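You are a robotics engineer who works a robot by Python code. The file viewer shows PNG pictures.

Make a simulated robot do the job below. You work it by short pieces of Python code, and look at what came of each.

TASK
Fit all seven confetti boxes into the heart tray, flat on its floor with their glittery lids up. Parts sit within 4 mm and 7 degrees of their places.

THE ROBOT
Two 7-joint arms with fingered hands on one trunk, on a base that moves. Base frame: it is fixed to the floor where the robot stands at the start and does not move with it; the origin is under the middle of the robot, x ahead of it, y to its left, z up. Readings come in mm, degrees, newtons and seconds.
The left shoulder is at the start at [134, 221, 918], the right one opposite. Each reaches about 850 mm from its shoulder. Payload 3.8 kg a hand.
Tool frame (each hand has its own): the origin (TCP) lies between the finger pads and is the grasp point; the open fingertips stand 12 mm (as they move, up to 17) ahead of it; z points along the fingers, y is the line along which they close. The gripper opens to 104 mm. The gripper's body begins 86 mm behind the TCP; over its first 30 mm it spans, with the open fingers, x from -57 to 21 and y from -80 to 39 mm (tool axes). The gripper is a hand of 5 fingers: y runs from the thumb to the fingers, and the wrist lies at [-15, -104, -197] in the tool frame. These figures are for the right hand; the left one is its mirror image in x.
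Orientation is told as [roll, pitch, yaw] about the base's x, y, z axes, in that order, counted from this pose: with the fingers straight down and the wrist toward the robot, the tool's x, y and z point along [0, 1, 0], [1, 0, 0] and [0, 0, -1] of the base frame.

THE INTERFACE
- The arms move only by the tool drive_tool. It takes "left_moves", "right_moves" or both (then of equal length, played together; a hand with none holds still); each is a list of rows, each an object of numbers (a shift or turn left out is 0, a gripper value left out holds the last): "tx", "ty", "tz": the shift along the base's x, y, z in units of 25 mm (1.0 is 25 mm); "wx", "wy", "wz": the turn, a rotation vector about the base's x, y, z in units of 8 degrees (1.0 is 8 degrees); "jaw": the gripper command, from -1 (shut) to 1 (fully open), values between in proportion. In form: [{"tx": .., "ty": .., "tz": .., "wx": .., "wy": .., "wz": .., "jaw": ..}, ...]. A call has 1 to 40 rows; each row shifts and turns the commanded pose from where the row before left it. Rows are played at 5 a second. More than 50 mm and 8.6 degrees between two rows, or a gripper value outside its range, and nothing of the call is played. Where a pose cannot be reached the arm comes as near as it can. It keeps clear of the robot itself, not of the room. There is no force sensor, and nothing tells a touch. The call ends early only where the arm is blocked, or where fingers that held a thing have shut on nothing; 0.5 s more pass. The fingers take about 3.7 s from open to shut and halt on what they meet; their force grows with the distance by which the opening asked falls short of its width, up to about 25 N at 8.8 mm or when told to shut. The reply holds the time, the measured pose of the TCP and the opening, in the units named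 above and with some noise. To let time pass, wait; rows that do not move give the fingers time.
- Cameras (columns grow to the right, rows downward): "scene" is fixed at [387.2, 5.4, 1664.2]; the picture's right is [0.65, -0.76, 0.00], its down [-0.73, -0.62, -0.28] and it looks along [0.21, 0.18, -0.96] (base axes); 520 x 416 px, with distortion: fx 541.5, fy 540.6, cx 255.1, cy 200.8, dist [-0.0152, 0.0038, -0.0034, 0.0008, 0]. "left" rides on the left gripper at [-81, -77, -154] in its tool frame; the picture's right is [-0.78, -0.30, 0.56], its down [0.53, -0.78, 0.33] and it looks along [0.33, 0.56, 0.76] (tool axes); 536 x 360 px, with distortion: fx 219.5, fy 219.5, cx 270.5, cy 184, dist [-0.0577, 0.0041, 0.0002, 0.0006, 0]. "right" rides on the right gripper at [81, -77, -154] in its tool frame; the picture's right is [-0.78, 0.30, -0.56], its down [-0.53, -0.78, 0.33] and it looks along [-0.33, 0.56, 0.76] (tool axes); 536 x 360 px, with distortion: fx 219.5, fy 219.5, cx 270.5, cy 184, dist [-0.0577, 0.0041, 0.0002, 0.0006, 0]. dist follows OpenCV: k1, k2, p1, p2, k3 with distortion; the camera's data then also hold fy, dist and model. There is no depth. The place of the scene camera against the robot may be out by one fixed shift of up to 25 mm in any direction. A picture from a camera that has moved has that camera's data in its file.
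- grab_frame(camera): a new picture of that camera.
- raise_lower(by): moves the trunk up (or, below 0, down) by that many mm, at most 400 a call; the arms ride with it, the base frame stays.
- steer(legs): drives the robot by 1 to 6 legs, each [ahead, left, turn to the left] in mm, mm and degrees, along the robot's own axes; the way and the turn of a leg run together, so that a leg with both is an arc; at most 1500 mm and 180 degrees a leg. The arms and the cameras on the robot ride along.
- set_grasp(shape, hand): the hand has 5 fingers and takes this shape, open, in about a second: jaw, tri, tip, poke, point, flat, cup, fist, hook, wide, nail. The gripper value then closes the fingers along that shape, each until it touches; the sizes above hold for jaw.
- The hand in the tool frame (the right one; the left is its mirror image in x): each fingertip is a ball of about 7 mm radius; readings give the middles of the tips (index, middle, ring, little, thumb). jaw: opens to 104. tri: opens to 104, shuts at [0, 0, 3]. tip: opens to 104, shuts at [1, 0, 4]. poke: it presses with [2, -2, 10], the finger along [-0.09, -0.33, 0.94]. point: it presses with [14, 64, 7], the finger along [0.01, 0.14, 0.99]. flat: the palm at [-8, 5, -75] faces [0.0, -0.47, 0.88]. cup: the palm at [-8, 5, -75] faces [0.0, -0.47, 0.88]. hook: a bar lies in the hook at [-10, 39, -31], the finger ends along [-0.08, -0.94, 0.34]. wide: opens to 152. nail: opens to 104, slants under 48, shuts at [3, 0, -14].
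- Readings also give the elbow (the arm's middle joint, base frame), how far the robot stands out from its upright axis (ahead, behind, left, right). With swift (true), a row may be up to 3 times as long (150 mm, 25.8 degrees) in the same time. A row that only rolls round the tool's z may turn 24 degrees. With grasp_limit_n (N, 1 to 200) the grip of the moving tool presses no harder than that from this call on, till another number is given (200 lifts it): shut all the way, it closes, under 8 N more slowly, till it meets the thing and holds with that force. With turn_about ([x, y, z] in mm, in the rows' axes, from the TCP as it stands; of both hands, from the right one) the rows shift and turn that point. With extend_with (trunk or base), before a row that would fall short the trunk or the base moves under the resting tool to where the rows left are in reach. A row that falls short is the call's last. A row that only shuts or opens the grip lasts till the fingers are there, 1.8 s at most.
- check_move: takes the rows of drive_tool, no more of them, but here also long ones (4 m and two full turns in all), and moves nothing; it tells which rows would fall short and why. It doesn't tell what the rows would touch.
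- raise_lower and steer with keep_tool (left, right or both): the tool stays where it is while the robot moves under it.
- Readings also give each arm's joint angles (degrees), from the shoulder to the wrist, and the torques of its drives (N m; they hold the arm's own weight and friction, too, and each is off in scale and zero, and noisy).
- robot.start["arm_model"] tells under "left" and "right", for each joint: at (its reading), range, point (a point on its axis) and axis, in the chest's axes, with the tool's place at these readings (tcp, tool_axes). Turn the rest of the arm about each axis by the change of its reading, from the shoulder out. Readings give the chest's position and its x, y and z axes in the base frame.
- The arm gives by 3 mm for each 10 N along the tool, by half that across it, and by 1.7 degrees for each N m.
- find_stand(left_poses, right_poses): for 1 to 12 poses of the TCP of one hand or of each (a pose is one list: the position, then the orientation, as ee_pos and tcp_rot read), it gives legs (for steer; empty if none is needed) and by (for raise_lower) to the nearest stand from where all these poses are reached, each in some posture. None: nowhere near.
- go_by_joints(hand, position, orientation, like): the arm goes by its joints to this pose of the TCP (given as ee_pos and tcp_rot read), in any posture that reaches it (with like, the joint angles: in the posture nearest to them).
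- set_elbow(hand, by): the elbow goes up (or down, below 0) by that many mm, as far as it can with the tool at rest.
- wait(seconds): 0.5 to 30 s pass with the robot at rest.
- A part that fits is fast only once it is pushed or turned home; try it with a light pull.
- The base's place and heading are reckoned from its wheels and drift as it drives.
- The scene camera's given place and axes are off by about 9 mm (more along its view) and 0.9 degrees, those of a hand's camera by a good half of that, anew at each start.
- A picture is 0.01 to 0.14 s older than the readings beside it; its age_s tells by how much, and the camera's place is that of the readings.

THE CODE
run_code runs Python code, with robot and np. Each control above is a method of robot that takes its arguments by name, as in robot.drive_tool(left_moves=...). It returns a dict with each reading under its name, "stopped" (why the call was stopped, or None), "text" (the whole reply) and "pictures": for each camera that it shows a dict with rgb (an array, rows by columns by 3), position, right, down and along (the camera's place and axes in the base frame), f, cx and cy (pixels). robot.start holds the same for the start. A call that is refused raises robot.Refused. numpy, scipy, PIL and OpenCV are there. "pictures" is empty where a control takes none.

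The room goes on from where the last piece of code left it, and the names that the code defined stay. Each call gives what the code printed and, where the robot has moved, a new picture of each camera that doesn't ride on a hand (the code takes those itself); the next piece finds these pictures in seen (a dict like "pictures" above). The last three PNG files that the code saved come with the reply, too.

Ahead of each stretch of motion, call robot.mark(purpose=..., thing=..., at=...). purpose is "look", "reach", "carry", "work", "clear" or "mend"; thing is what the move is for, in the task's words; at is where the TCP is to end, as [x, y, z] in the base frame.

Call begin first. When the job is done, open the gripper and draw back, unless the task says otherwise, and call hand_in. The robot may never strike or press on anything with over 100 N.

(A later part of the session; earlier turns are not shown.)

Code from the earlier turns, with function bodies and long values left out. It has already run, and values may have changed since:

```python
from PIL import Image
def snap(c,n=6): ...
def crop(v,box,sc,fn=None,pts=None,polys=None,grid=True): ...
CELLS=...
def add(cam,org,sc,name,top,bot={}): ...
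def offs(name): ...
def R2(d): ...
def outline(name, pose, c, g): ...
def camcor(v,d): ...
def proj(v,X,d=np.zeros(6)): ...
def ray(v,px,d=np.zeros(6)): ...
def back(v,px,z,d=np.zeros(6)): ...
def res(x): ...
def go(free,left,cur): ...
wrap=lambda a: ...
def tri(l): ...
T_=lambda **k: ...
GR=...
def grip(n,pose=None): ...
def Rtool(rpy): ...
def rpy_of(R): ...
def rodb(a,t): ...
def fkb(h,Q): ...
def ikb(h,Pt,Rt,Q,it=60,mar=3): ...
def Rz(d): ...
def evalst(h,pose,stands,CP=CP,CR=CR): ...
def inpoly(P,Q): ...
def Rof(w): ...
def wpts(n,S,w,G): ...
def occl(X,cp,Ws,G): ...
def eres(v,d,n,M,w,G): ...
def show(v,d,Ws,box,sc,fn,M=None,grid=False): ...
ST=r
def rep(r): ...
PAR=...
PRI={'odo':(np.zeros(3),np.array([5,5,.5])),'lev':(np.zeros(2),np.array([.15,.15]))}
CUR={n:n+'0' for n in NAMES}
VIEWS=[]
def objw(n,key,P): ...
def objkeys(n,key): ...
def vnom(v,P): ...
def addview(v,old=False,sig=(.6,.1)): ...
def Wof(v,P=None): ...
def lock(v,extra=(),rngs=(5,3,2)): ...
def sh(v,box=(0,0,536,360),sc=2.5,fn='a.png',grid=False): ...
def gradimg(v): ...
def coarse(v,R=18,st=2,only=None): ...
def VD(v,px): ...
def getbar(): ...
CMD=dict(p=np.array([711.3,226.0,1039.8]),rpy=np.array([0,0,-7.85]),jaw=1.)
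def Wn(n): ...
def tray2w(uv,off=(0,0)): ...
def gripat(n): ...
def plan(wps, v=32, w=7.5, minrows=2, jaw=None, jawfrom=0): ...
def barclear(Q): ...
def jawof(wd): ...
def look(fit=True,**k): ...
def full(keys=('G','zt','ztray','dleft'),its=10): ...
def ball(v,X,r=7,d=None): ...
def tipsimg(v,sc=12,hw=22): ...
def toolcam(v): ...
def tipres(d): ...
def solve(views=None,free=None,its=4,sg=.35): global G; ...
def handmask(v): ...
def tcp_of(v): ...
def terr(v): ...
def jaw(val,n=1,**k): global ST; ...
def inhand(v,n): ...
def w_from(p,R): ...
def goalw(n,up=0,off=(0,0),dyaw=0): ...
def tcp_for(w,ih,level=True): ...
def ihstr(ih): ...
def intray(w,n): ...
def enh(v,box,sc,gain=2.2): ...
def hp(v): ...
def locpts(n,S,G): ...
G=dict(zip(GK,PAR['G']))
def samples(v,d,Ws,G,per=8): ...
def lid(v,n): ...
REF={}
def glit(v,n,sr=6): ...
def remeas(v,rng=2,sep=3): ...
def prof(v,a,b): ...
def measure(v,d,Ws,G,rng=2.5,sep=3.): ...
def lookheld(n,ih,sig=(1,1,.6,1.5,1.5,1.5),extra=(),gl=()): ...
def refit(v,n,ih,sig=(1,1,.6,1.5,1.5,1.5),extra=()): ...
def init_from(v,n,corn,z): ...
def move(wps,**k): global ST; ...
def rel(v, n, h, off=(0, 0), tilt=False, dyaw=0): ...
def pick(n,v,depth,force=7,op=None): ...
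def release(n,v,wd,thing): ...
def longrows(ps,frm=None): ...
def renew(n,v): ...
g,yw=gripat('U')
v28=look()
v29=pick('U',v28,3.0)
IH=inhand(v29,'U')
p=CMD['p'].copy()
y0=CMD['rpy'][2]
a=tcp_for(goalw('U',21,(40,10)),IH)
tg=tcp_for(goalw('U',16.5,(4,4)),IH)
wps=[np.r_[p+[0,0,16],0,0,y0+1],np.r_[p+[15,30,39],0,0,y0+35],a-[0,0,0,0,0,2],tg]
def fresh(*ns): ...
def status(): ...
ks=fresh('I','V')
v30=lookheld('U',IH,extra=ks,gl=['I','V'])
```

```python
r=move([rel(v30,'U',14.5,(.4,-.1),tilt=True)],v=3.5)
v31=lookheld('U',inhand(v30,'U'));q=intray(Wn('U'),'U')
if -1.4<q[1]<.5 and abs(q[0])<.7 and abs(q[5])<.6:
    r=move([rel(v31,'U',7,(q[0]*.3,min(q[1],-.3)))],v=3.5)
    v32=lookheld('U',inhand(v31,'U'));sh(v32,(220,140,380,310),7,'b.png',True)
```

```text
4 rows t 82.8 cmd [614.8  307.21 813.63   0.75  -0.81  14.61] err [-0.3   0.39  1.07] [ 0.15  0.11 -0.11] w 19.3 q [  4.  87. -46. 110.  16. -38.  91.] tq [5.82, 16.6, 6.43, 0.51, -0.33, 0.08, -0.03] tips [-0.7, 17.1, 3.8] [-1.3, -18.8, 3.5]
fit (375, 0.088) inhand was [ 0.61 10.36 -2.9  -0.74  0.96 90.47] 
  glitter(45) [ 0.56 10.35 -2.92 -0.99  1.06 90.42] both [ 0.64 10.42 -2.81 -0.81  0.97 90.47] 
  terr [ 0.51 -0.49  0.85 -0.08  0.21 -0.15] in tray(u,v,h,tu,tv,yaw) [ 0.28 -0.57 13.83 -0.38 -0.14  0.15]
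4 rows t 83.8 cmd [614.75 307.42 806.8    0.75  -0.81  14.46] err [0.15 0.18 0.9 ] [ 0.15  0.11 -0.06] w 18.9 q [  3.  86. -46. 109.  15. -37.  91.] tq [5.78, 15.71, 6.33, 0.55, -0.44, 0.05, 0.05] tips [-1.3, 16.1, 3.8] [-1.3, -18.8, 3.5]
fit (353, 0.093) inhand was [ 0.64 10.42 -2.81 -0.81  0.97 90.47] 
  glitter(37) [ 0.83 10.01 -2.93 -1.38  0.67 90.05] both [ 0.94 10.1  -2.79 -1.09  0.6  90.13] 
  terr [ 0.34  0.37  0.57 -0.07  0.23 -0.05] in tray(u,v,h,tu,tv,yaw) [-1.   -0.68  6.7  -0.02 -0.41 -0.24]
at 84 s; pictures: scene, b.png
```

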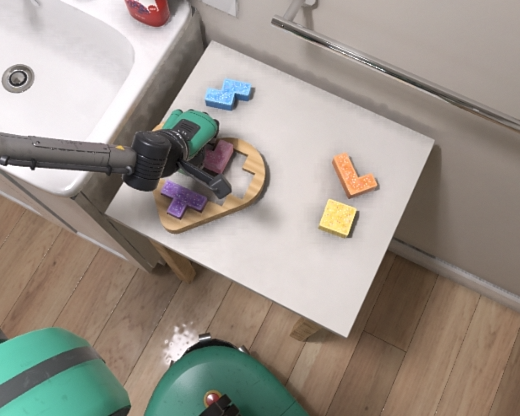

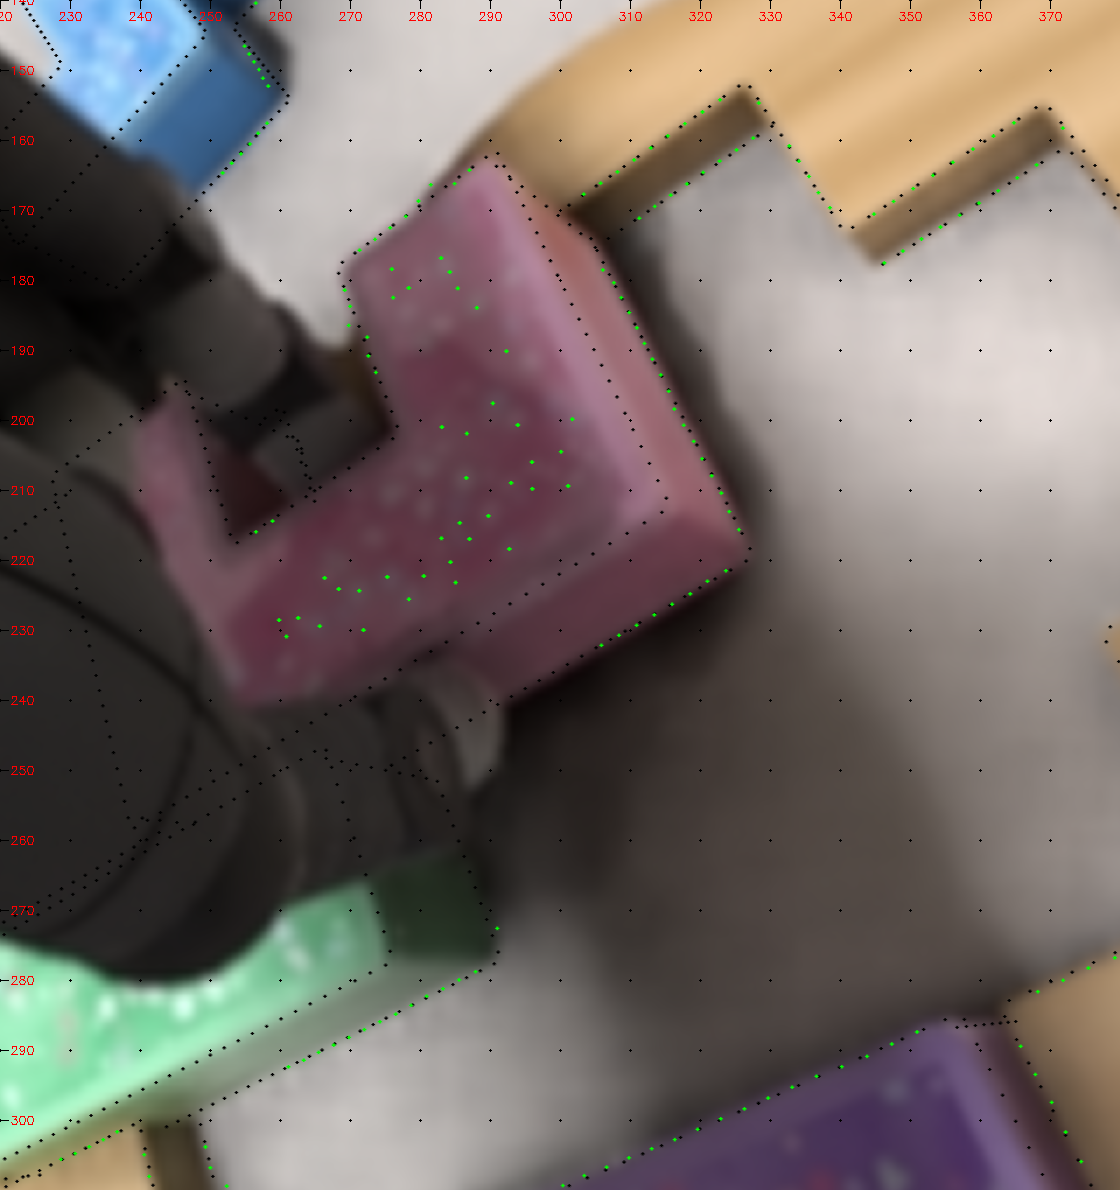

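```python
r=move([rel(v32,'U',2.5,(-.8,.8)),rel(v32,'U',0.1,(-.8,.9))],v=3.5)
v33=lookheld('U',inhand(v32,'U'));q=intray(Wn('U'),'U')
if q[2]<1.2 and q[1]>.2:
    v34=release('U',v33,36,'pink U confetti box')
    sh(v34,(220,140,380,310),7,'b.png',True)
GR['L']=((2.5,2.5),180,75)
g,yw=gripat('L');print(g,yw);p=CMD['p'].copy();y0=CMD['rpy'][2]
wps=[np.r_[p+[0,0,22],CMD['rpy']],np.r_[p+[15,-30,40],0,0,y0+8],np.r_[g+[-20,25,38],0,0,yw-5],np.r_[g+[0,0,19],0,0,yw]]
rows,Q=plan(wps);print(barclear(Q))
tv=np.r_[tray2w(GR['L'][0]),835,0,0,104.8]
print(robot.check_move(left_moves=longrows(wps+[np.r_[g,0,0,yw],np.r_[g+[0,0,50],0,0,yw],tv,tv-[0,0,35,0,0,0]]))['text'])
```

```text
4 rows t 84.9 cmd [616.33 307.59 800.21   0.75  -0.81  14.7 ] err [ 1.67 -1.19  2.79] [-0.05 -0.09 -0.3 ] w 18.8 q [  4.  85. -46. 108.  14. -37.  90.] tq [4.77, 14.41, 5.27, 0.46, -0.26, 0.05, 0.02] tips [-1.3, 16.1, 3.8] [-1.3, -18.8, 3.5]
fit (351, 0.095) inhand was [ 0.94 10.1  -2.79 -1.09  0.6  90.13] 
  glitter(37) [ 1.01  9.73 -2.81 -0.44  0.36 90.14] both [ 1.15  9.85 -2.64 -0.05  0.22 90.26] 
  terr [ 0.59 -0.26  1.93 -0.09  0.07 -0.3 ] in tray(u,v,h,tu,tv,yaw) [-0.74  0.97  1.34  0.52  0.6  -0.11]
[758.44  98.66 785.73] 60.893484182169686
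[171. 165. 153. 141. 133. 124. 115. 107.  93.  71.  56.  50.]
every row is in reach
left fingertips at the last pose, as now bent (base frame): [[555.0, 335.0, 797.0], [551.0, 314.0, 860.0], [537.0, 307.0, 867.0], [526.0, 303.0, 872.0], [564.0, 301.0, 798.0]]
at 85 s; pictures: scene
```

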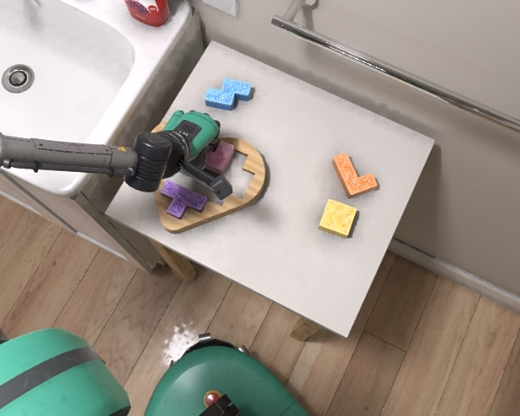

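```python
def release(n,v,wd,thing,up=0):
    robot.mark(purpose='clear',thing=thing,at=(CMD['p']+[0,0,30]).tolist())
    if up: move([np.r_[CMD['p']+[0,0,up],CMD['rpy']]],minrows=2,jaw=jawof(wd))
    else: jaw(jawof(wd))
    key=n+'p%d'%len(VIEWS);CUR[n]=key;PAR[key]=Wof(v)[n][[0,1,5]].copy()
    u=look(False);u['gl']=[n];print(lock(u,extra=[key],rngs=(3,2,2)),'placed',intray(Wn(n),n))
    k2=n+'hx';PAR[k2]=Wn(n).copy();u['objs'][n]=k2;solve([u],[k2],8);print('free fit',intray(PAR[k2],n));u['objs'][n]=key;return u
v34=release('U',v33,36,'pink U confetti box',1.5)
sh(v34,(220,140,380,310),7,'b.png',True)
```

```text
2 rows t 86.6 cmd [616.33 307.59 801.71   0.75  -0.81  14.7 ] err [ 1.87 -0.99  1.39] [-0.05  0.11 -0.2 ] w 37.2 q [  4.  85. -46. 108.  15. -37.  90.] tq [6.29, 16.18, 6.43, 0.93, -0.27, -0.01, -0.04] tips [-0.6, 25.8, 3.6] [0.0, -26.2, 2.9]
((373, 0.112), array([ 0.3 ,  0.41, -0.25, -0.06,  0.02, -0.05])) placed [-0.34 -0.02  0.    0.    0.   -0.51]
free fit [-0.93  0.74 -0.8   0.6   0.37 -0.51]
at 87 s; pictures: scene, b.png
```

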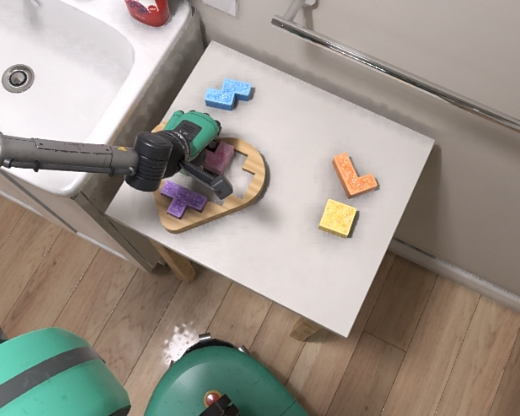

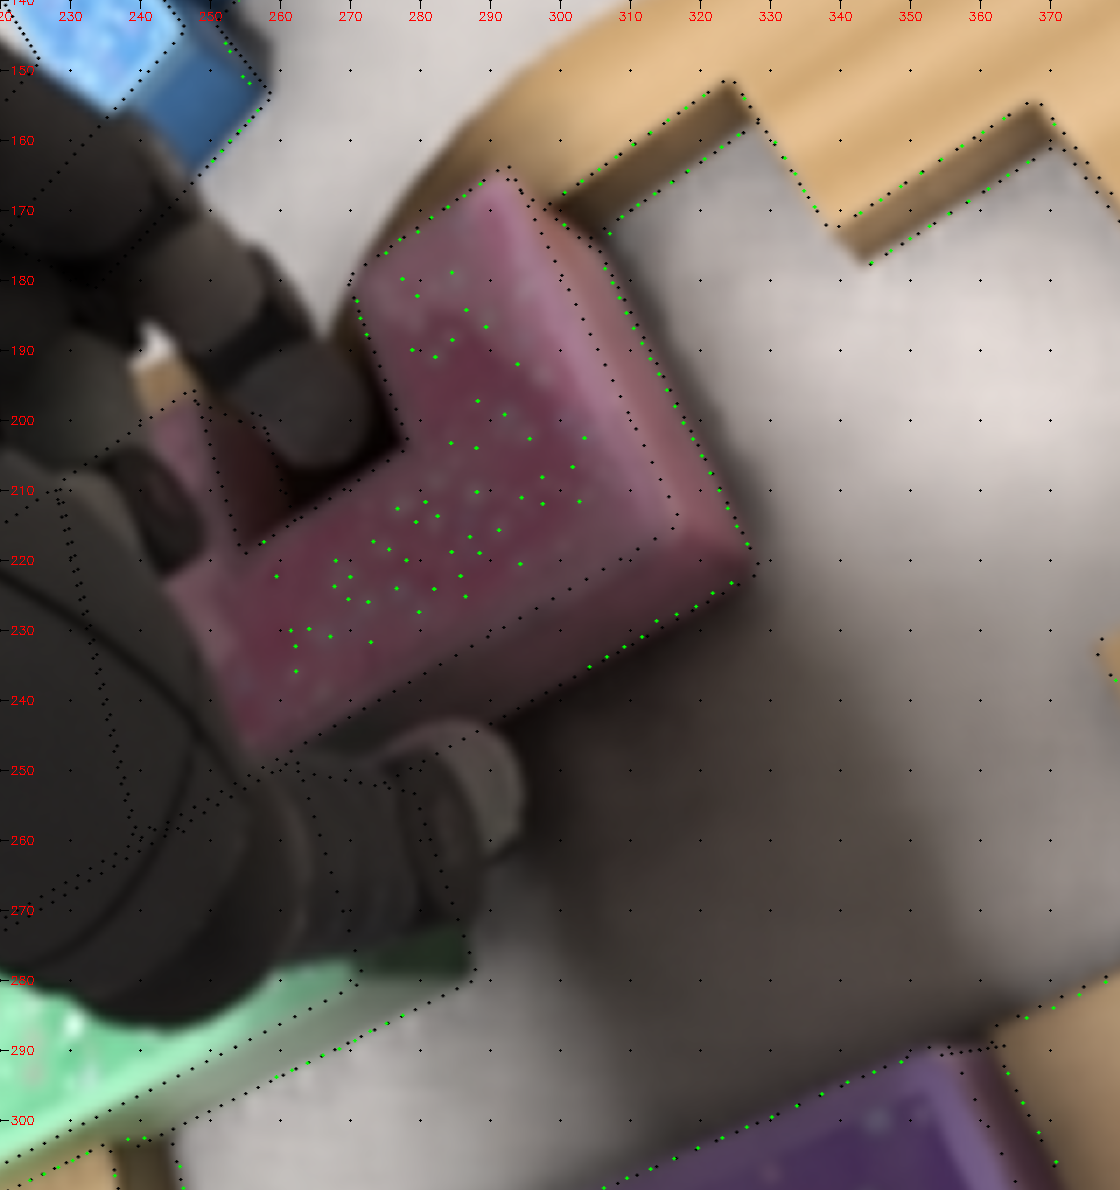

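```python
GR['L']=((2.5,2.56),180,75)
g,yw=gripat('L');p=CMD['p'].copy();y0=CMD['rpy'][2]
wps=[np.r_[p+[0,0,22],CMD['rpy']],np.r_[p+[15,-30,40],0,0,y0+8],np.r_[g+[-20,25,38],0,0,yw-5],np.r_[g+[0,0,19],0,0,yw]]
robot.mark(purpose='reach',thing='orange L confetti box',at=(g-[0,0,3]).tolist())
r=move(wps,v=25,jaw=jawof(91),jawfrom=3)
v35=look();full(('G','zt','L0','dleft'),6);print(terr(v35));REF['L']=v35
sh(v35)
```

```text
14 rows t 89.9 cmd [759.81  97.9  804.73   0.     0.    60.89] err [ 0.39 -0.6   1.17] [ 0.   -0.2  -0.19] w 92.1 q [ 41.  24. -50.  70.   7. -91. 102.] tq [11.92, 2.86, 4.49, 3.09, -0.64, -0.12, 0.05] tips [0.3, 52.0, 3.2] [-0.6, -53.0, 3.2]
lock ((116, 0.084), array([-0.35, -0.08,  0.44, -0.43, -0.03, -0.09]))
13903 0.084
G [26.03 25.41 11.8  -0.48 -0.04 -0.81  0.57  0.49  0.49 -0.65] [0.02 0.04 0.06 0.01 0.03 0.02 0.02 0.03 0.04 0.02]
zt [785.81] [0.17]
L0 [760.84  90.09 -29.07] [0.23 0.22 0.06]
dleft [-1.3   4.11  6.67 -0.33 -0.18 -0.09] [0.16 0.18 0.22 0.03 0.03 0.04]
[ 1.03 -0.53  1.82 -0.2  -0.07 -0.17]
at 90 s; pictures: scene, a.png
```

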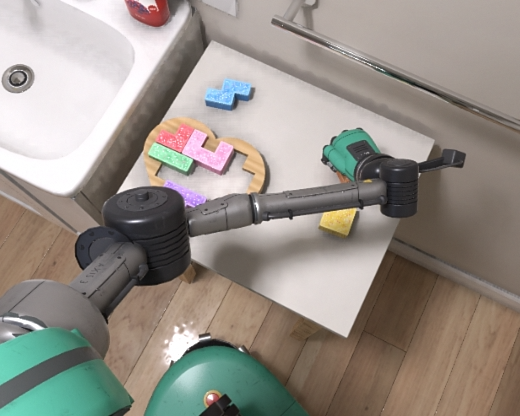

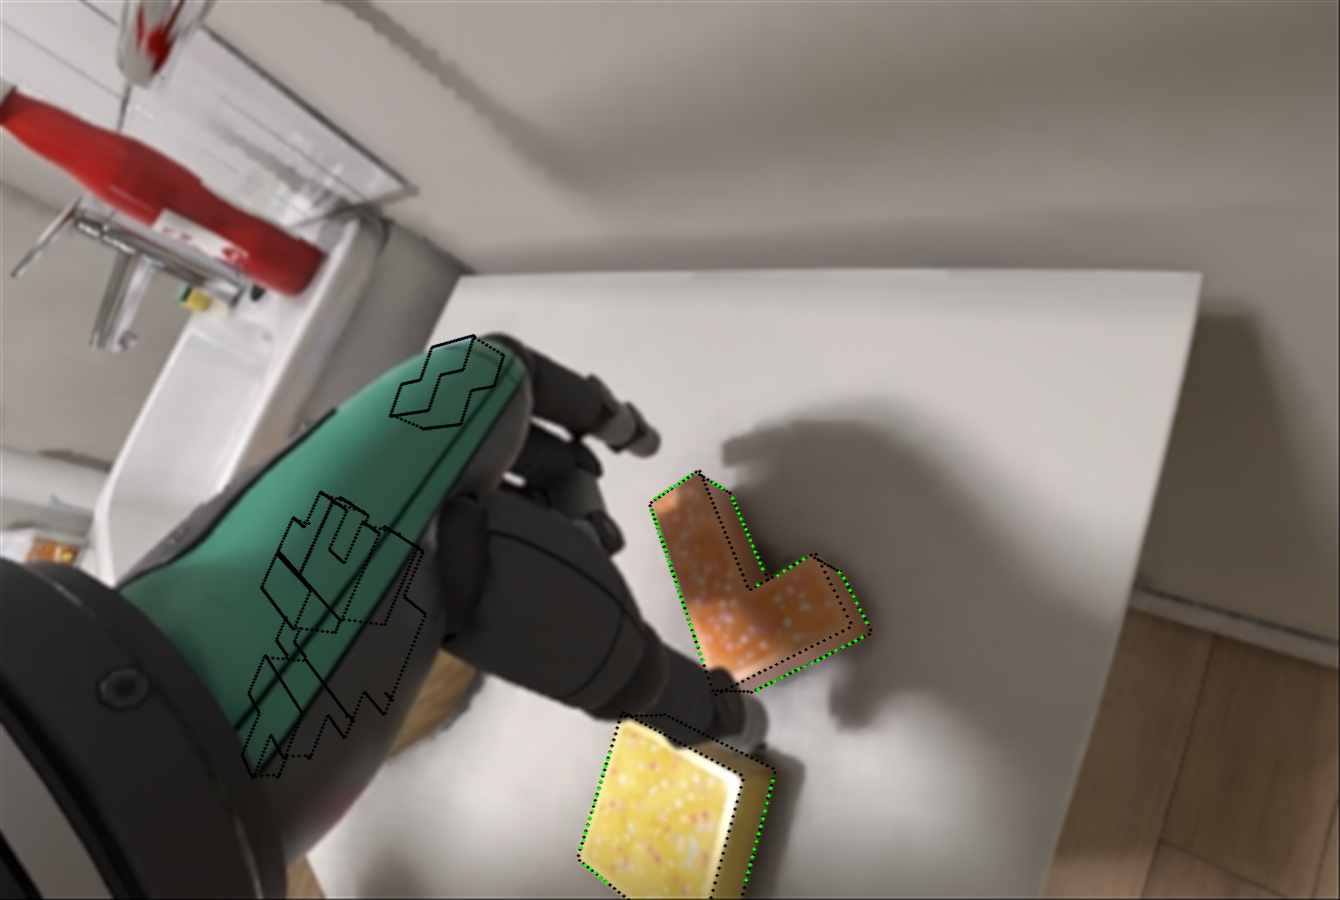

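```python
v36=pick('L',v35,3.0)
IH=inhand(v36,'L');p=CMD['p'].copy();y0=CMD['rpy'][2]
sh(v36,(220,140,380,310),7,'a.png',True)
if abs(ihstr(IH)[3:5]).max()<2.5 and ST['left_gripper_width']>60:
    robot.mark(purpose='carry',thing='orange L confetti box',at=tcp_for(goalw('L'),IH)[:3].tolist())
    r=move([np.r_[p+[0,1,14],0,0,y0],np.r_[p+[-4,14,34],0,0,y0+2]],v=10)
    v37=lookheld('L',IH);sh(v37,(220,140,380,310),7,'b.png',True)
```

```text
5 rows t 91.1 cmd [758.65  98.71 780.99   0.     0.    61.1 ] err [ 0.35 -0.81  2.11] [-0.1 -0.2 -0.4] w 92.1 q [ 40.  22. -51.  66.   6. -88. 103.] tq [12.03, 1.42, 4.2, 3.01, -0.64, -0.06, 0.06] tips [0.3, 52.0, 3.2] [-0.6, -53.0, 3.2]
jaw None 92.8 [758.9, 97.7, 783.1] [-0.1, -0.2, 60.7] w 79.0 [-0.6, 40.8, 3.8] [0.6, -47.9, 4.4]
fit (212, 0.073) inhand was [ -4.95  -6.51  -3.     0.     0.   -90.  ] 
  glitter(51) [ -4.82  -8.28  -3.11   0.24   0.34 -89.7 ] both [ -4.71  -8.18  -2.89   0.31   0.17 -89.71] 
  terr [ 1.04 -1.2   1.51 -0.08 -0.08 -0.38] in tray(u,v,h,tu,tv,yaw) [268.64 128.96 -18.24  -0.23   0.1  -43.79]
6 rows t 94.4 cmd [754.65 112.71 814.99   0.     0.    63.1 ] err [0.55 1.49 2.51] [-0.3 -0.3 -0.5] w 76.5 q [ 39.  26. -48.  74.   7. -94. 102.] tq [12.16, 2.9, 4.88, 2.98, -0.55, -0.04, -0.05] tips [-0.6, 40.8, 3.8] [-0.1, -46.1, 2.3]
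fit (200, 0.087) inhand was [ -4.71  -8.18  -2.89   0.31   0.17 -89.71] 
  glitter(52) [ -4.83  -8.02  -3.51   0.82   0.62 -89.79] both [ -4.86  -8.04  -3.59   0.65   0.59 -89.78] 
  terr [ 1.33  0.26  1.64 -0.14 -0.   -0.46] in tray(u,v,h,tu,tv,yaw) [252.91 129.59  16.61  -0.77  -0.09 -41.94]
at 94 s; pictures: scene, a.png, b.png
```

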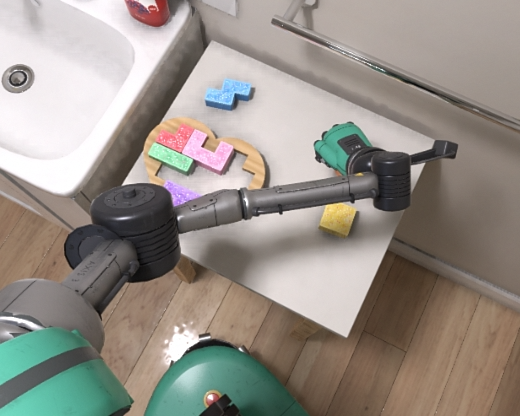

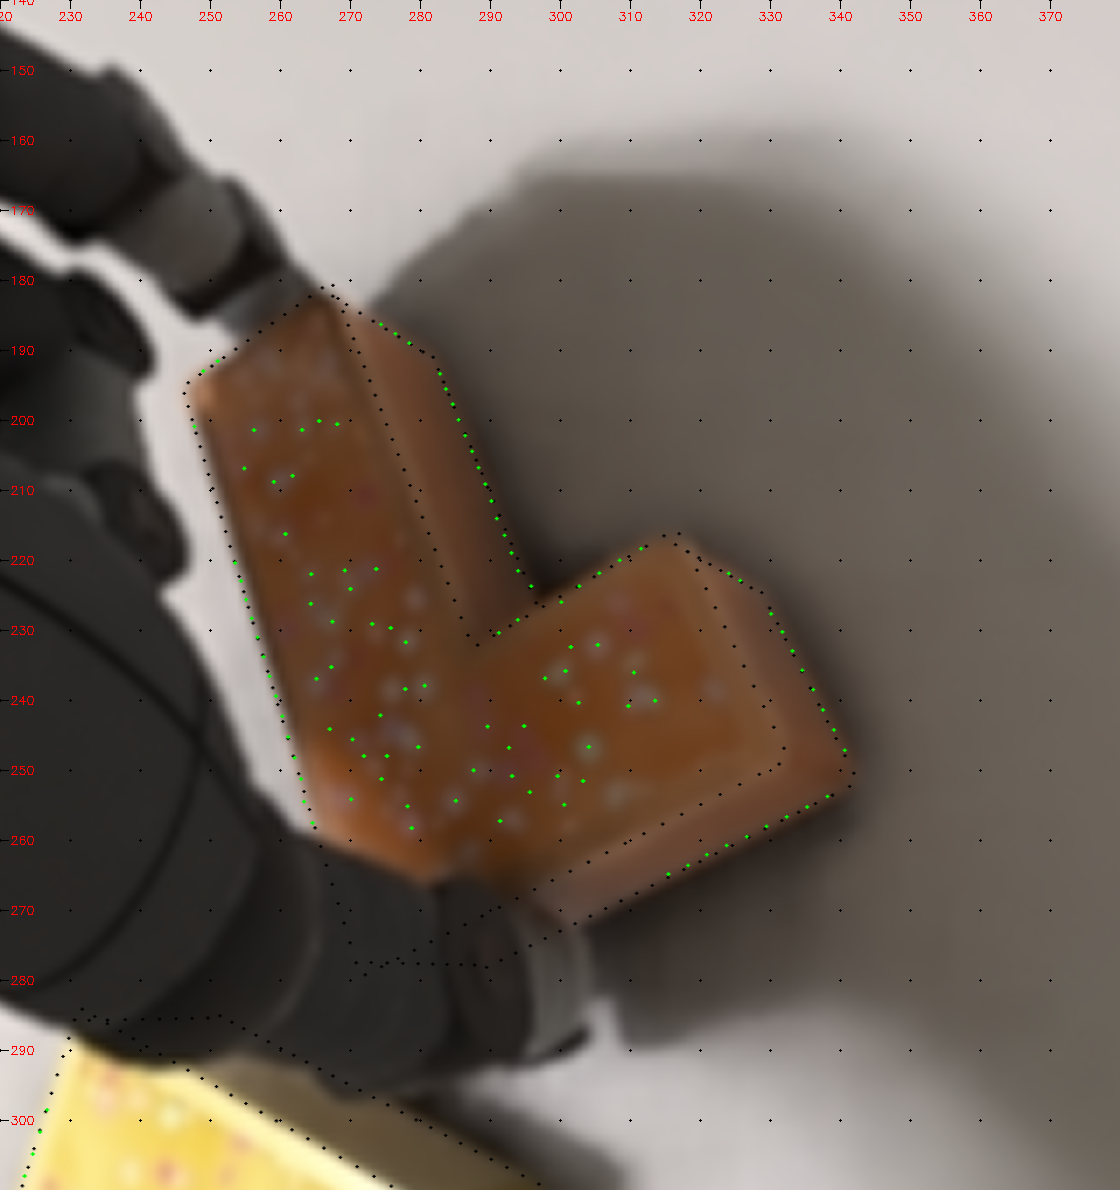

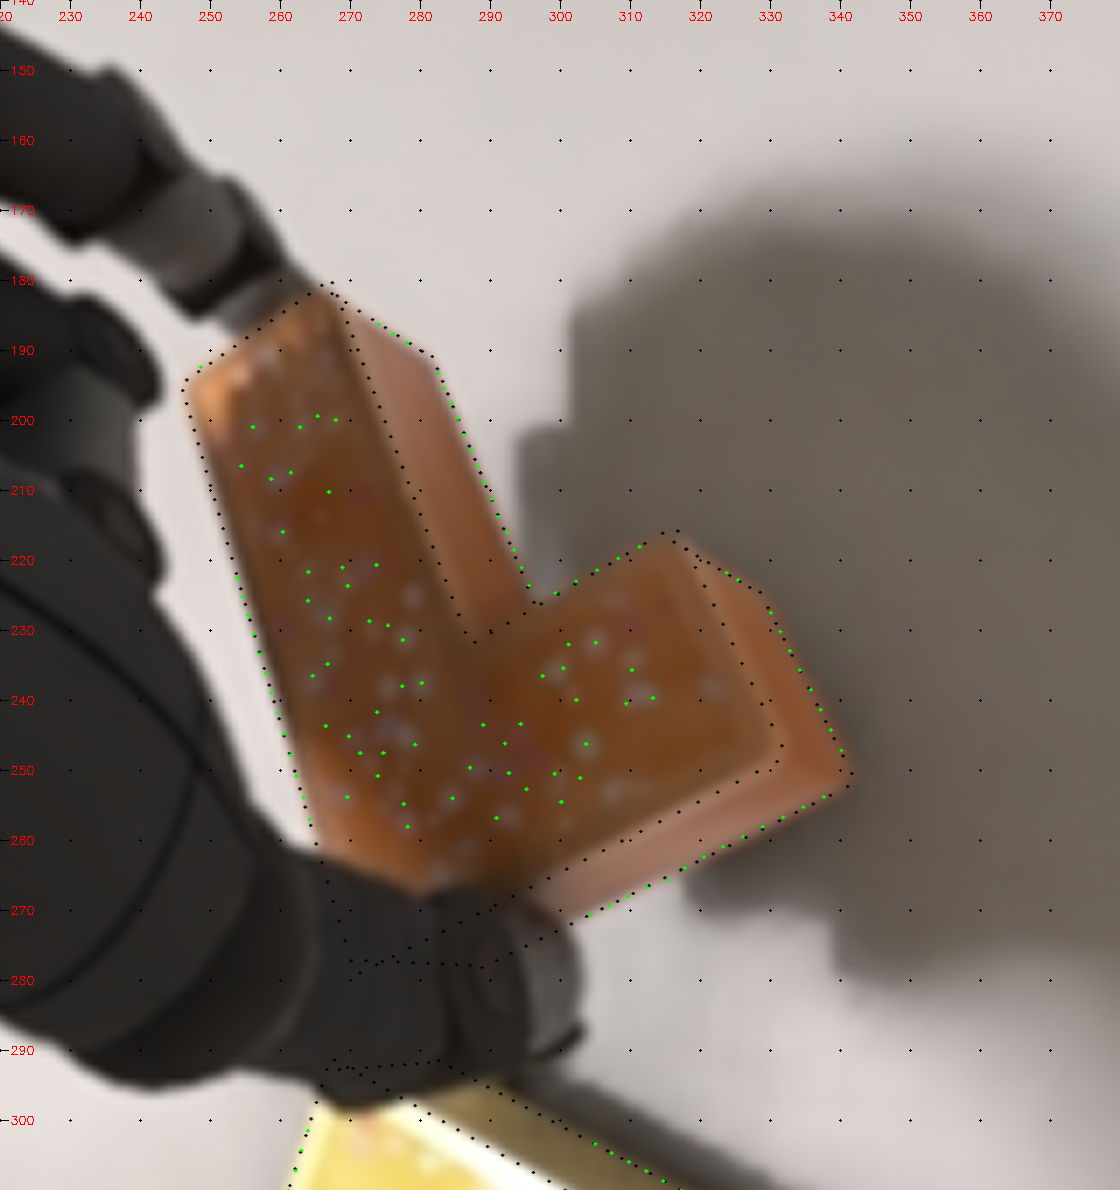

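```python
IH=inhand(v37,'L');p=CMD['p'].copy();y0=CMD['rpy'][2]
e=np.array([.8,0,.9,0,0,-.2]);a=tcp_for(goalw('L',33,(70,8)),IH)-e;tg=tcp_for(goalw('L',30,(2.5,-.3)),IH)-e
r=move([a-[0,0,0,0,0,6],tg],v=18,w=4.5)
ks=fresh('I','U')
v38=lookheld('L',IH,extra=ks,gl=['I','U']);status()
sh(v38,(160,100,420,360),5,'b.png')
```

```text
19 rows t 98.5 cmd [559.39 319.25 829.13   0.     0.   104.79] err [-0.69 -1.15  3.07] [ 0.2   0.   -0.29] w 76.3 q [  -1.   56.  -18.  107.   25. -109.  134.] tq [6.45, 12.57, 5.87, 2.11, -0.44, -0.29, -0.04] tips [-0.6, 40.8, 3.8] [-0.1, -46.1, 2.3]
fit (468, 0.113) inhand was [ -4.86  -8.04  -3.59   0.65   0.59 -89.78] 
  glitter(53) [ -4.99  -8.18  -3.92   0.85   0.94 -89.71] both [ -4.91  -8.1   -3.75   0.81   0.78 -89.74] 
  terr [ 0.37 -0.09  1.63  0.05  0.02 -0.39] in tray(u,v,h,tu,tv,yaw) [ 2.64 -0.81 30.88 -0.87 -0.79 -0.14]
T [ 0.39 -0.44  0.23]; I [-1.26 -0.92  0.3 ]; U [-0.13 -0.37 -0.65]; V [-0.5   0.41 -0.36];
at 99 s; pictures: scene, b.png
```

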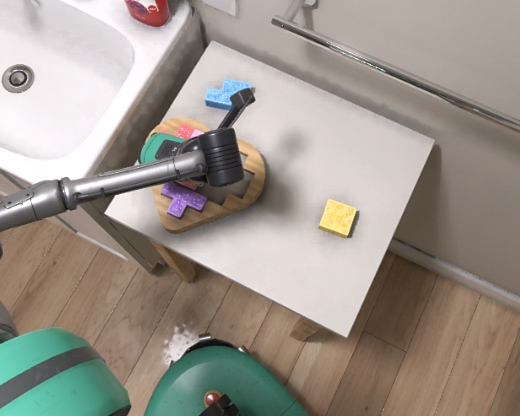

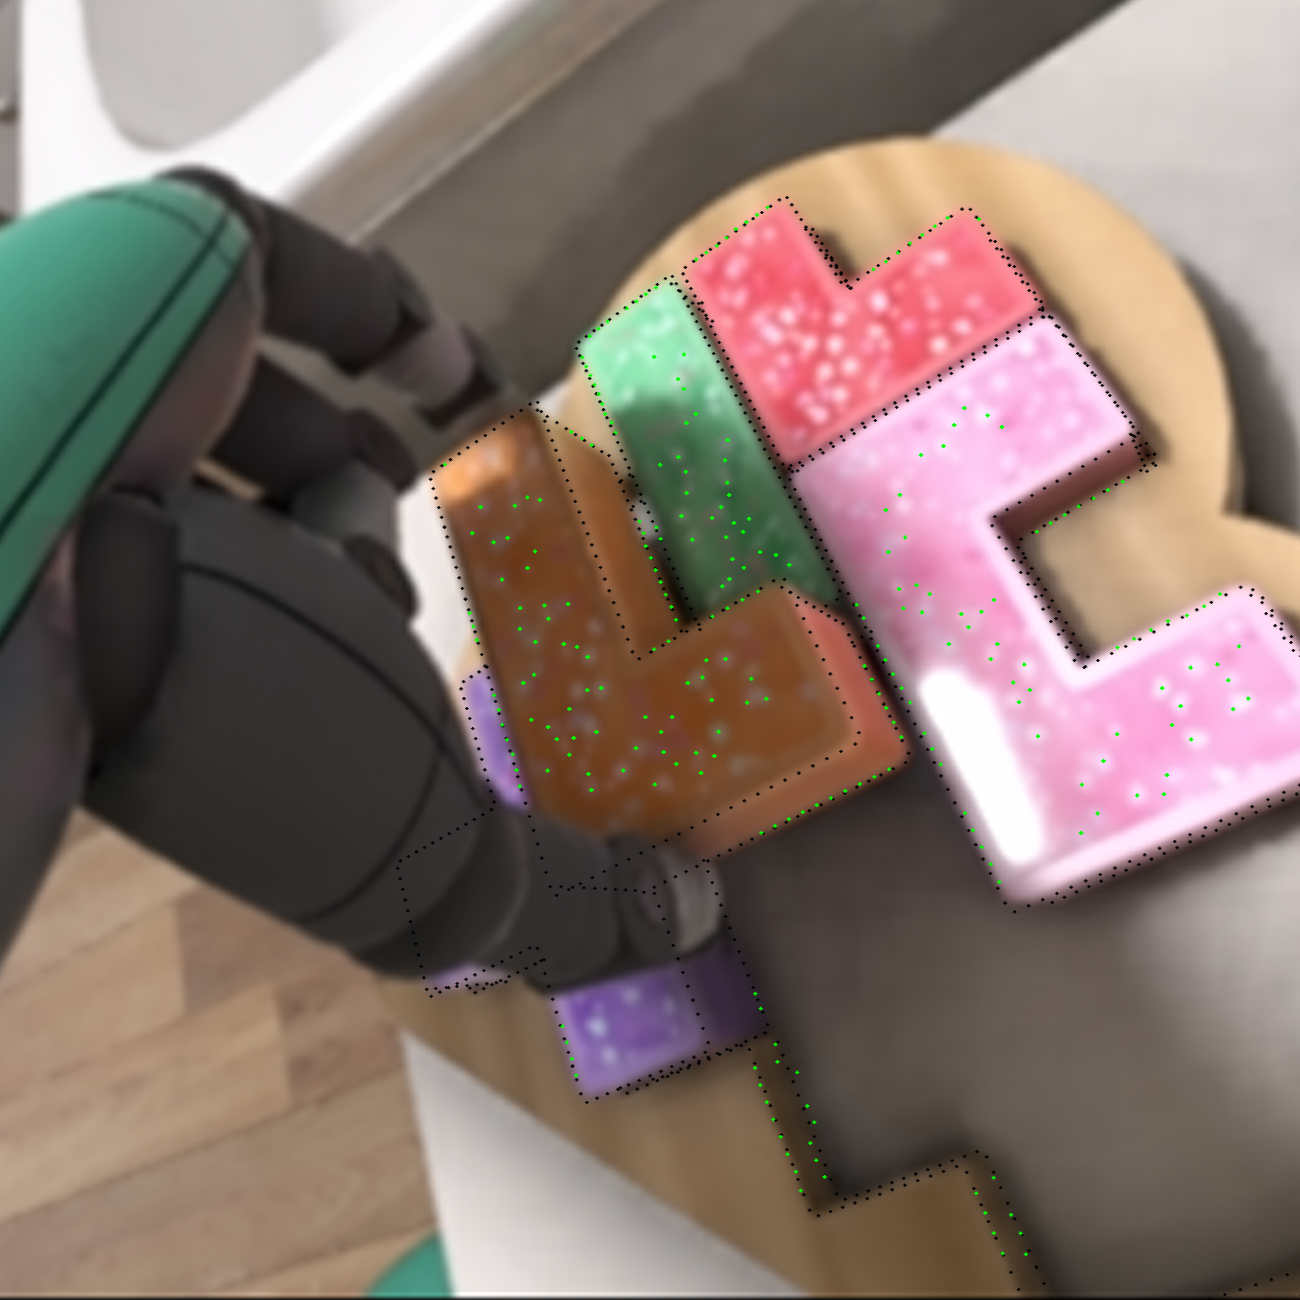

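```python
def freetray(v,s=(1,1,.5)):
    key='tray%d'%len(VIEWS);PAR[key]=PAR[CUR['tray']].copy();PRI[key]=(PAR[key].copy(),np.array(s,float));CUR['tray']=key
    if v is not None: v['objs']['tray']=key
    return key
kt=freetray(v38);ks2=[renew('T',v38),renew('V',v38)];v38['gl']=['L','I','U','V','T']
PRI[v38['key']]=(np.zeros(6),np.array([1,1,1,.2,.2,.2]))
refit(v38,'L',inhand(v37,'L'),extra=ks+ks2+[kt]);status();print(PAR[kt]-PAR['tray0'],PAR[v38['key']])
def rs(v): print({n:(len(M[0]),int((M[0][:,2]==3).sum()//2),round(float(np.median(abs(eres(vnom(v,PAR),PAR['d'+v['name']],n,M,Wof(v)[n],G)))),2)) for n,M in v['M'].items()})
rs(v38)
Image.fromarray(enh(v38,(235,125,435,355),6,1.3)).save('a.png');sh(v38,(235,125,536,360),5,'b.png')
```

```text
fit (575, 0.096) inhand was [ -4.86  -8.04  -3.59   0.65   0.59 -89.78] 
  glitter(53) [ -4.99  -8.18  -3.92   0.85   0.94 -89.71] both [ -4.9   -8.1   -3.74   0.83   0.77 -89.73] 
  terr [ 0.23 -0.32  1.87  0.03 -0.04 -0.39] in tray(u,v,h,tu,tv,yaw) [ 2.26 -0.19 31.1  -0.87 -0.72 -0.48]
T [-0.39 -0.03 -0.4 ]; I [-1.67 -0.15 -0.02]; U [-0.22  0.16 -0.98]; V [-0.8   1.4  -0.63]; 
[-0.59 -0.6   0.34] [ 0.01 -0.56 -0.09  0.07  0.03 -0.02]
{'tray': (45, 0, 0.14), 'S': (62, 0, 0.04), 'T': (10, 2, 0.13), 'I': (77, 29, 0.1), 'L': (150, 53, 0.09), 'U': (117, 45, 0.17), 'V': (114, 45, 0.06)}
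at 99 s; pictures: a.png, b.png
```

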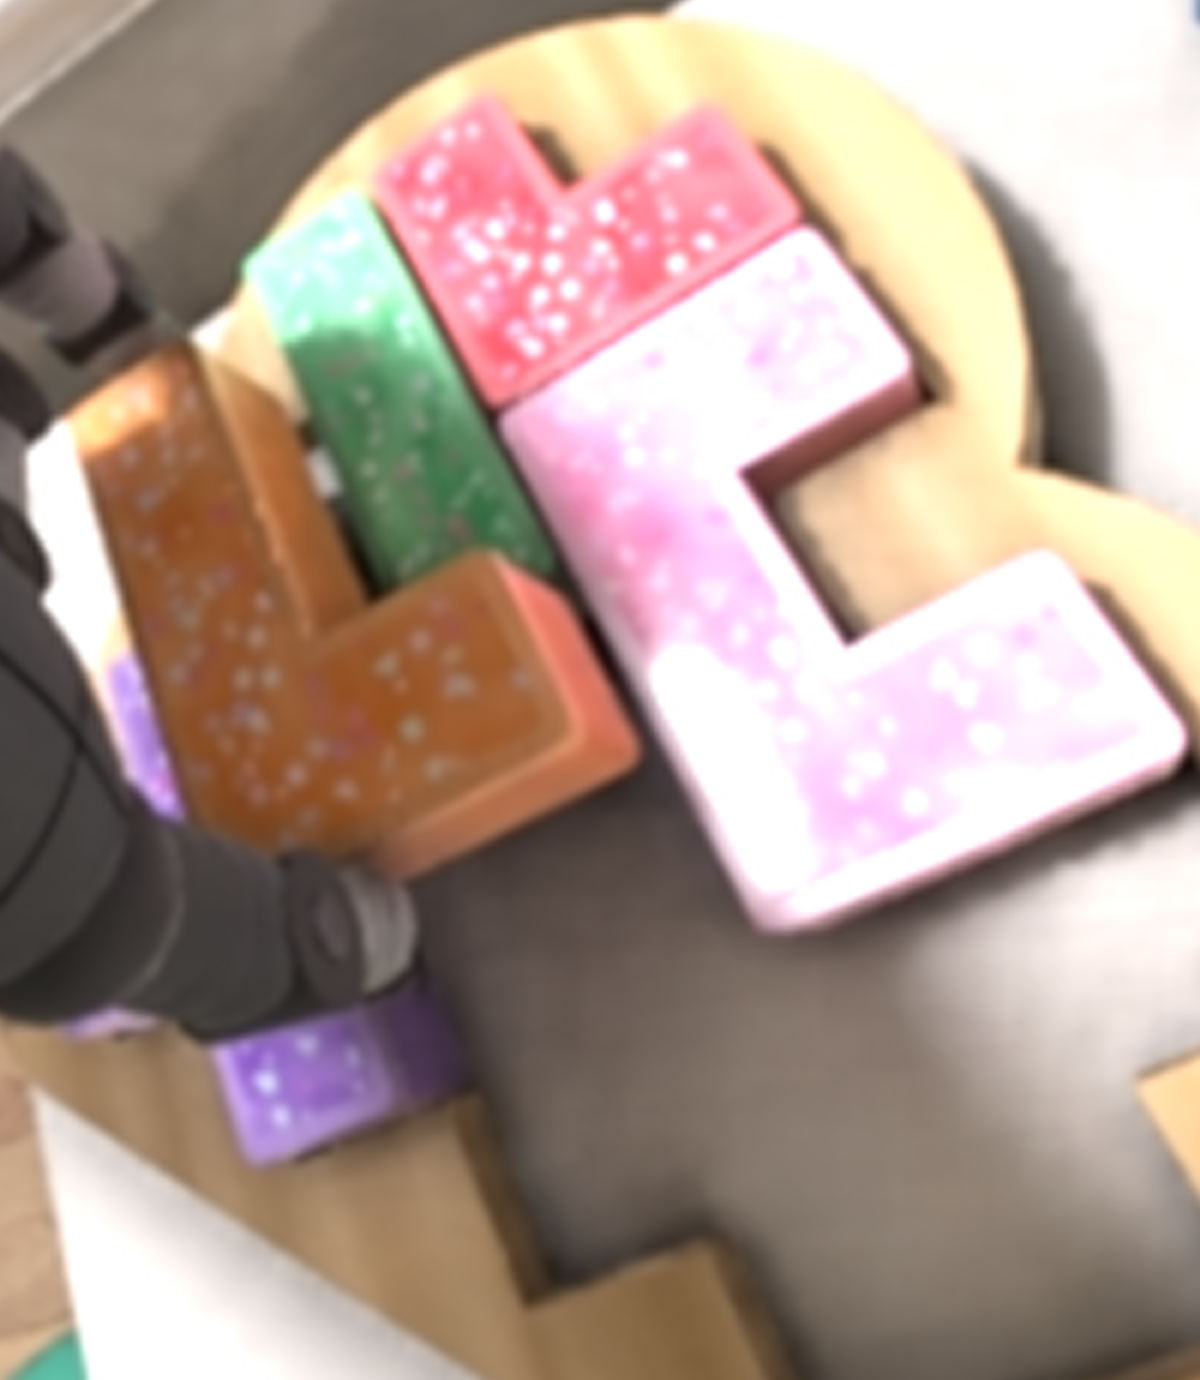

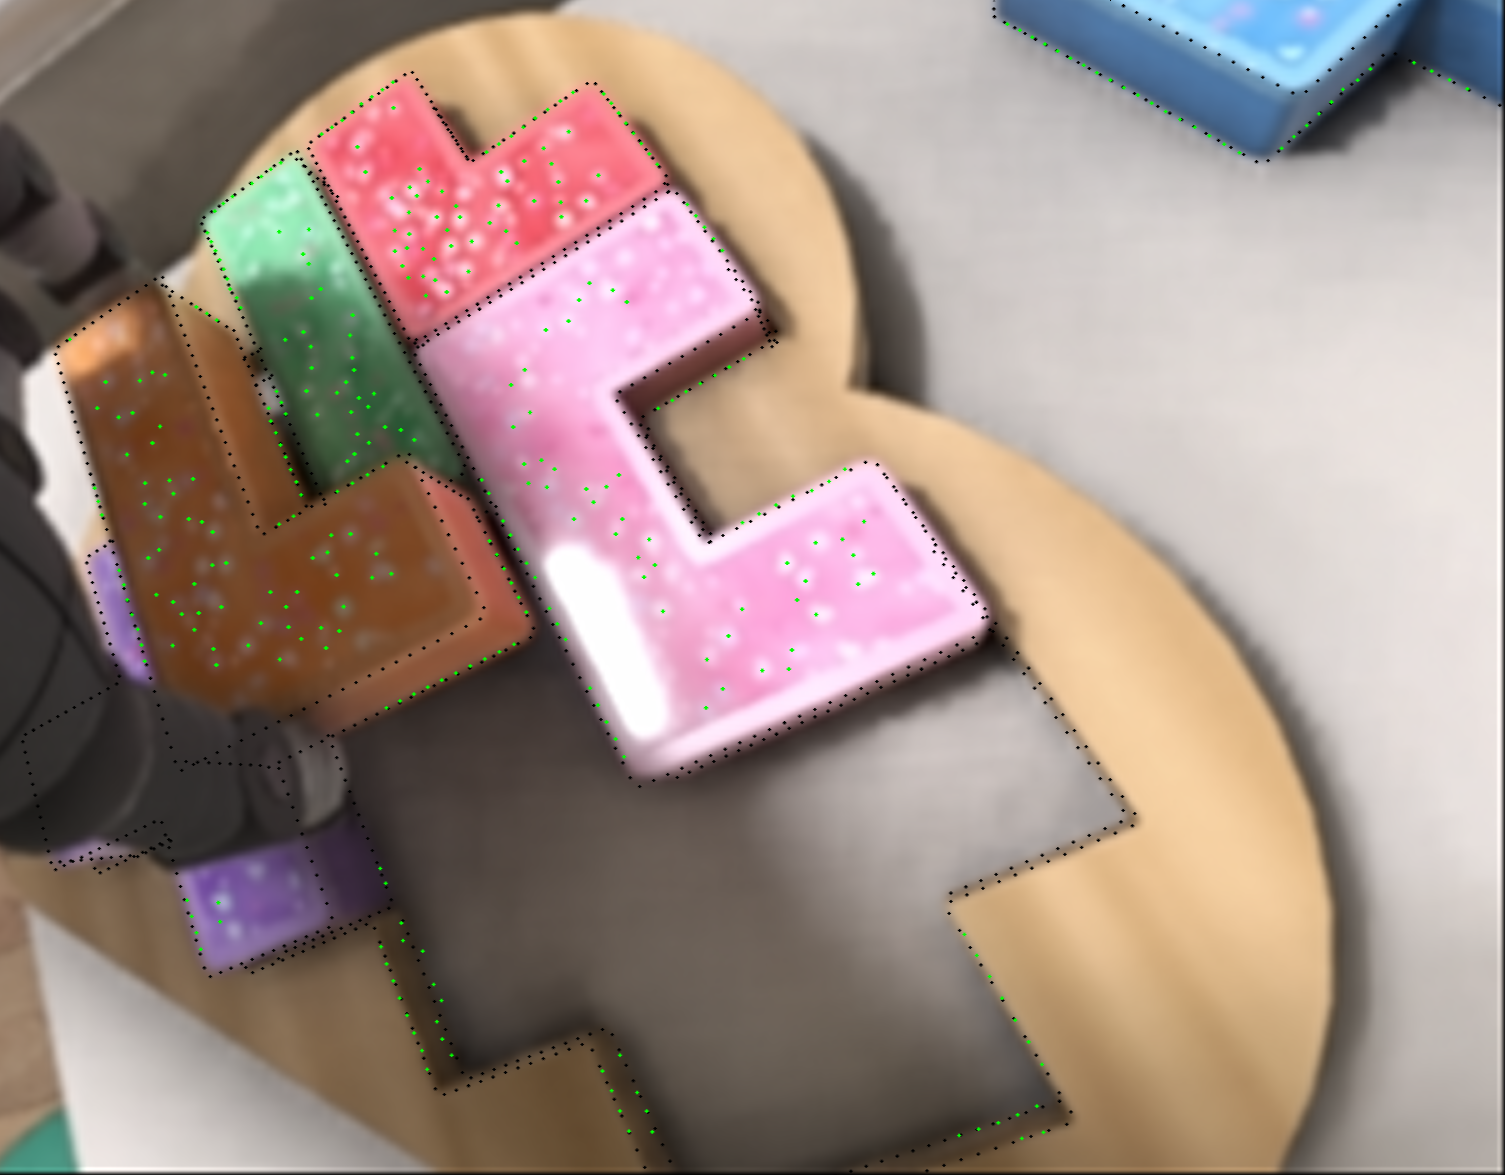

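```python
r=move([rel(v38,'L',19,(2.4,-.1),dyaw=-.25)],v=3.5)
v39=lookheld('L',inhand(v38,'L'),gl=['I','U','V']);q=intray(Wn('L'),'L')
if q[2]<20 and abs(q[3:5]).max()<2.2 and terr(v39)[2]<terr(v38)[2]+.7:
    r=move([rel(v39,'L',7,(2.,0),dyaw=-.25)],v=3.5)
    v40=lookheld('L',inhand(v39,'L'),gl=['I','U','V'])
sh(VIEWS[-1],(160,100,420,360),5,'b.png')
```

```text
6 rows t 100.2 cmd [559.49 319.11 817.02   0.     0.   105.01] err [ 0.01 -0.41  0.48] [ 0.1  -0.1  -0.21] w 76.3 q [  -1.   54.  -19.  105.   23. -108.  134.] tq [6.05, 11.96, 5.56, 2.26, -0.48, -0.29, 0.0] tips [-0.6, 40.8, 3.8] [-0.1, -46.1, 2.3]
fit (547, 0.107) inhand was [ -4.9   -8.1   -3.74   0.83   0.77 -89.73] 
  glitter(52) [ -5.    -8.19  -3.94   0.8    0.96 -89.69] both [ -4.89  -8.09  -3.73   0.79   0.77 -89.72] 
  terr [ 0.99 -0.5   0.45  0.1  -0.16 -0.12] in tray(u,v,h,tu,tv,yaw) [ 2.7   0.62 17.55 -0.89 -0.6   0.04]
5 rows t 101.4 cmd [558.74 319.66 806.48   0.     0.   104.73] err [0.66 0.94 0.32] [ 0.2   0.   -0.43] w 77.5 q [  -1.   54.  -20.  104.   23. -106.  133.] tq [5.84, 13.18, 5.96, 2.43, -0.39, -0.29, 0.04] tips [0.6, 42.4, 4.1] [-1.4, -45.6, 4.7]
fit (530, 0.127) inhand was [ -4.89  -8.09  -3.73   0.79   0.77 -89.72] 
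  glitter(52) [ -5.26  -7.83  -3.79   0.77   0.8  -89.32] both [ -5.15  -7.73  -3.58   0.75   0.61 -89.35] 
  terr [ 0.42  1.03  0.54  0.08 -0.19 -0.46] in tray(u,v,h,tu,tv,yaw) [-0.04  0.09  6.94 -0.83 -0.41 -0.22]
at 101 s; pictures: scene, b.png
```

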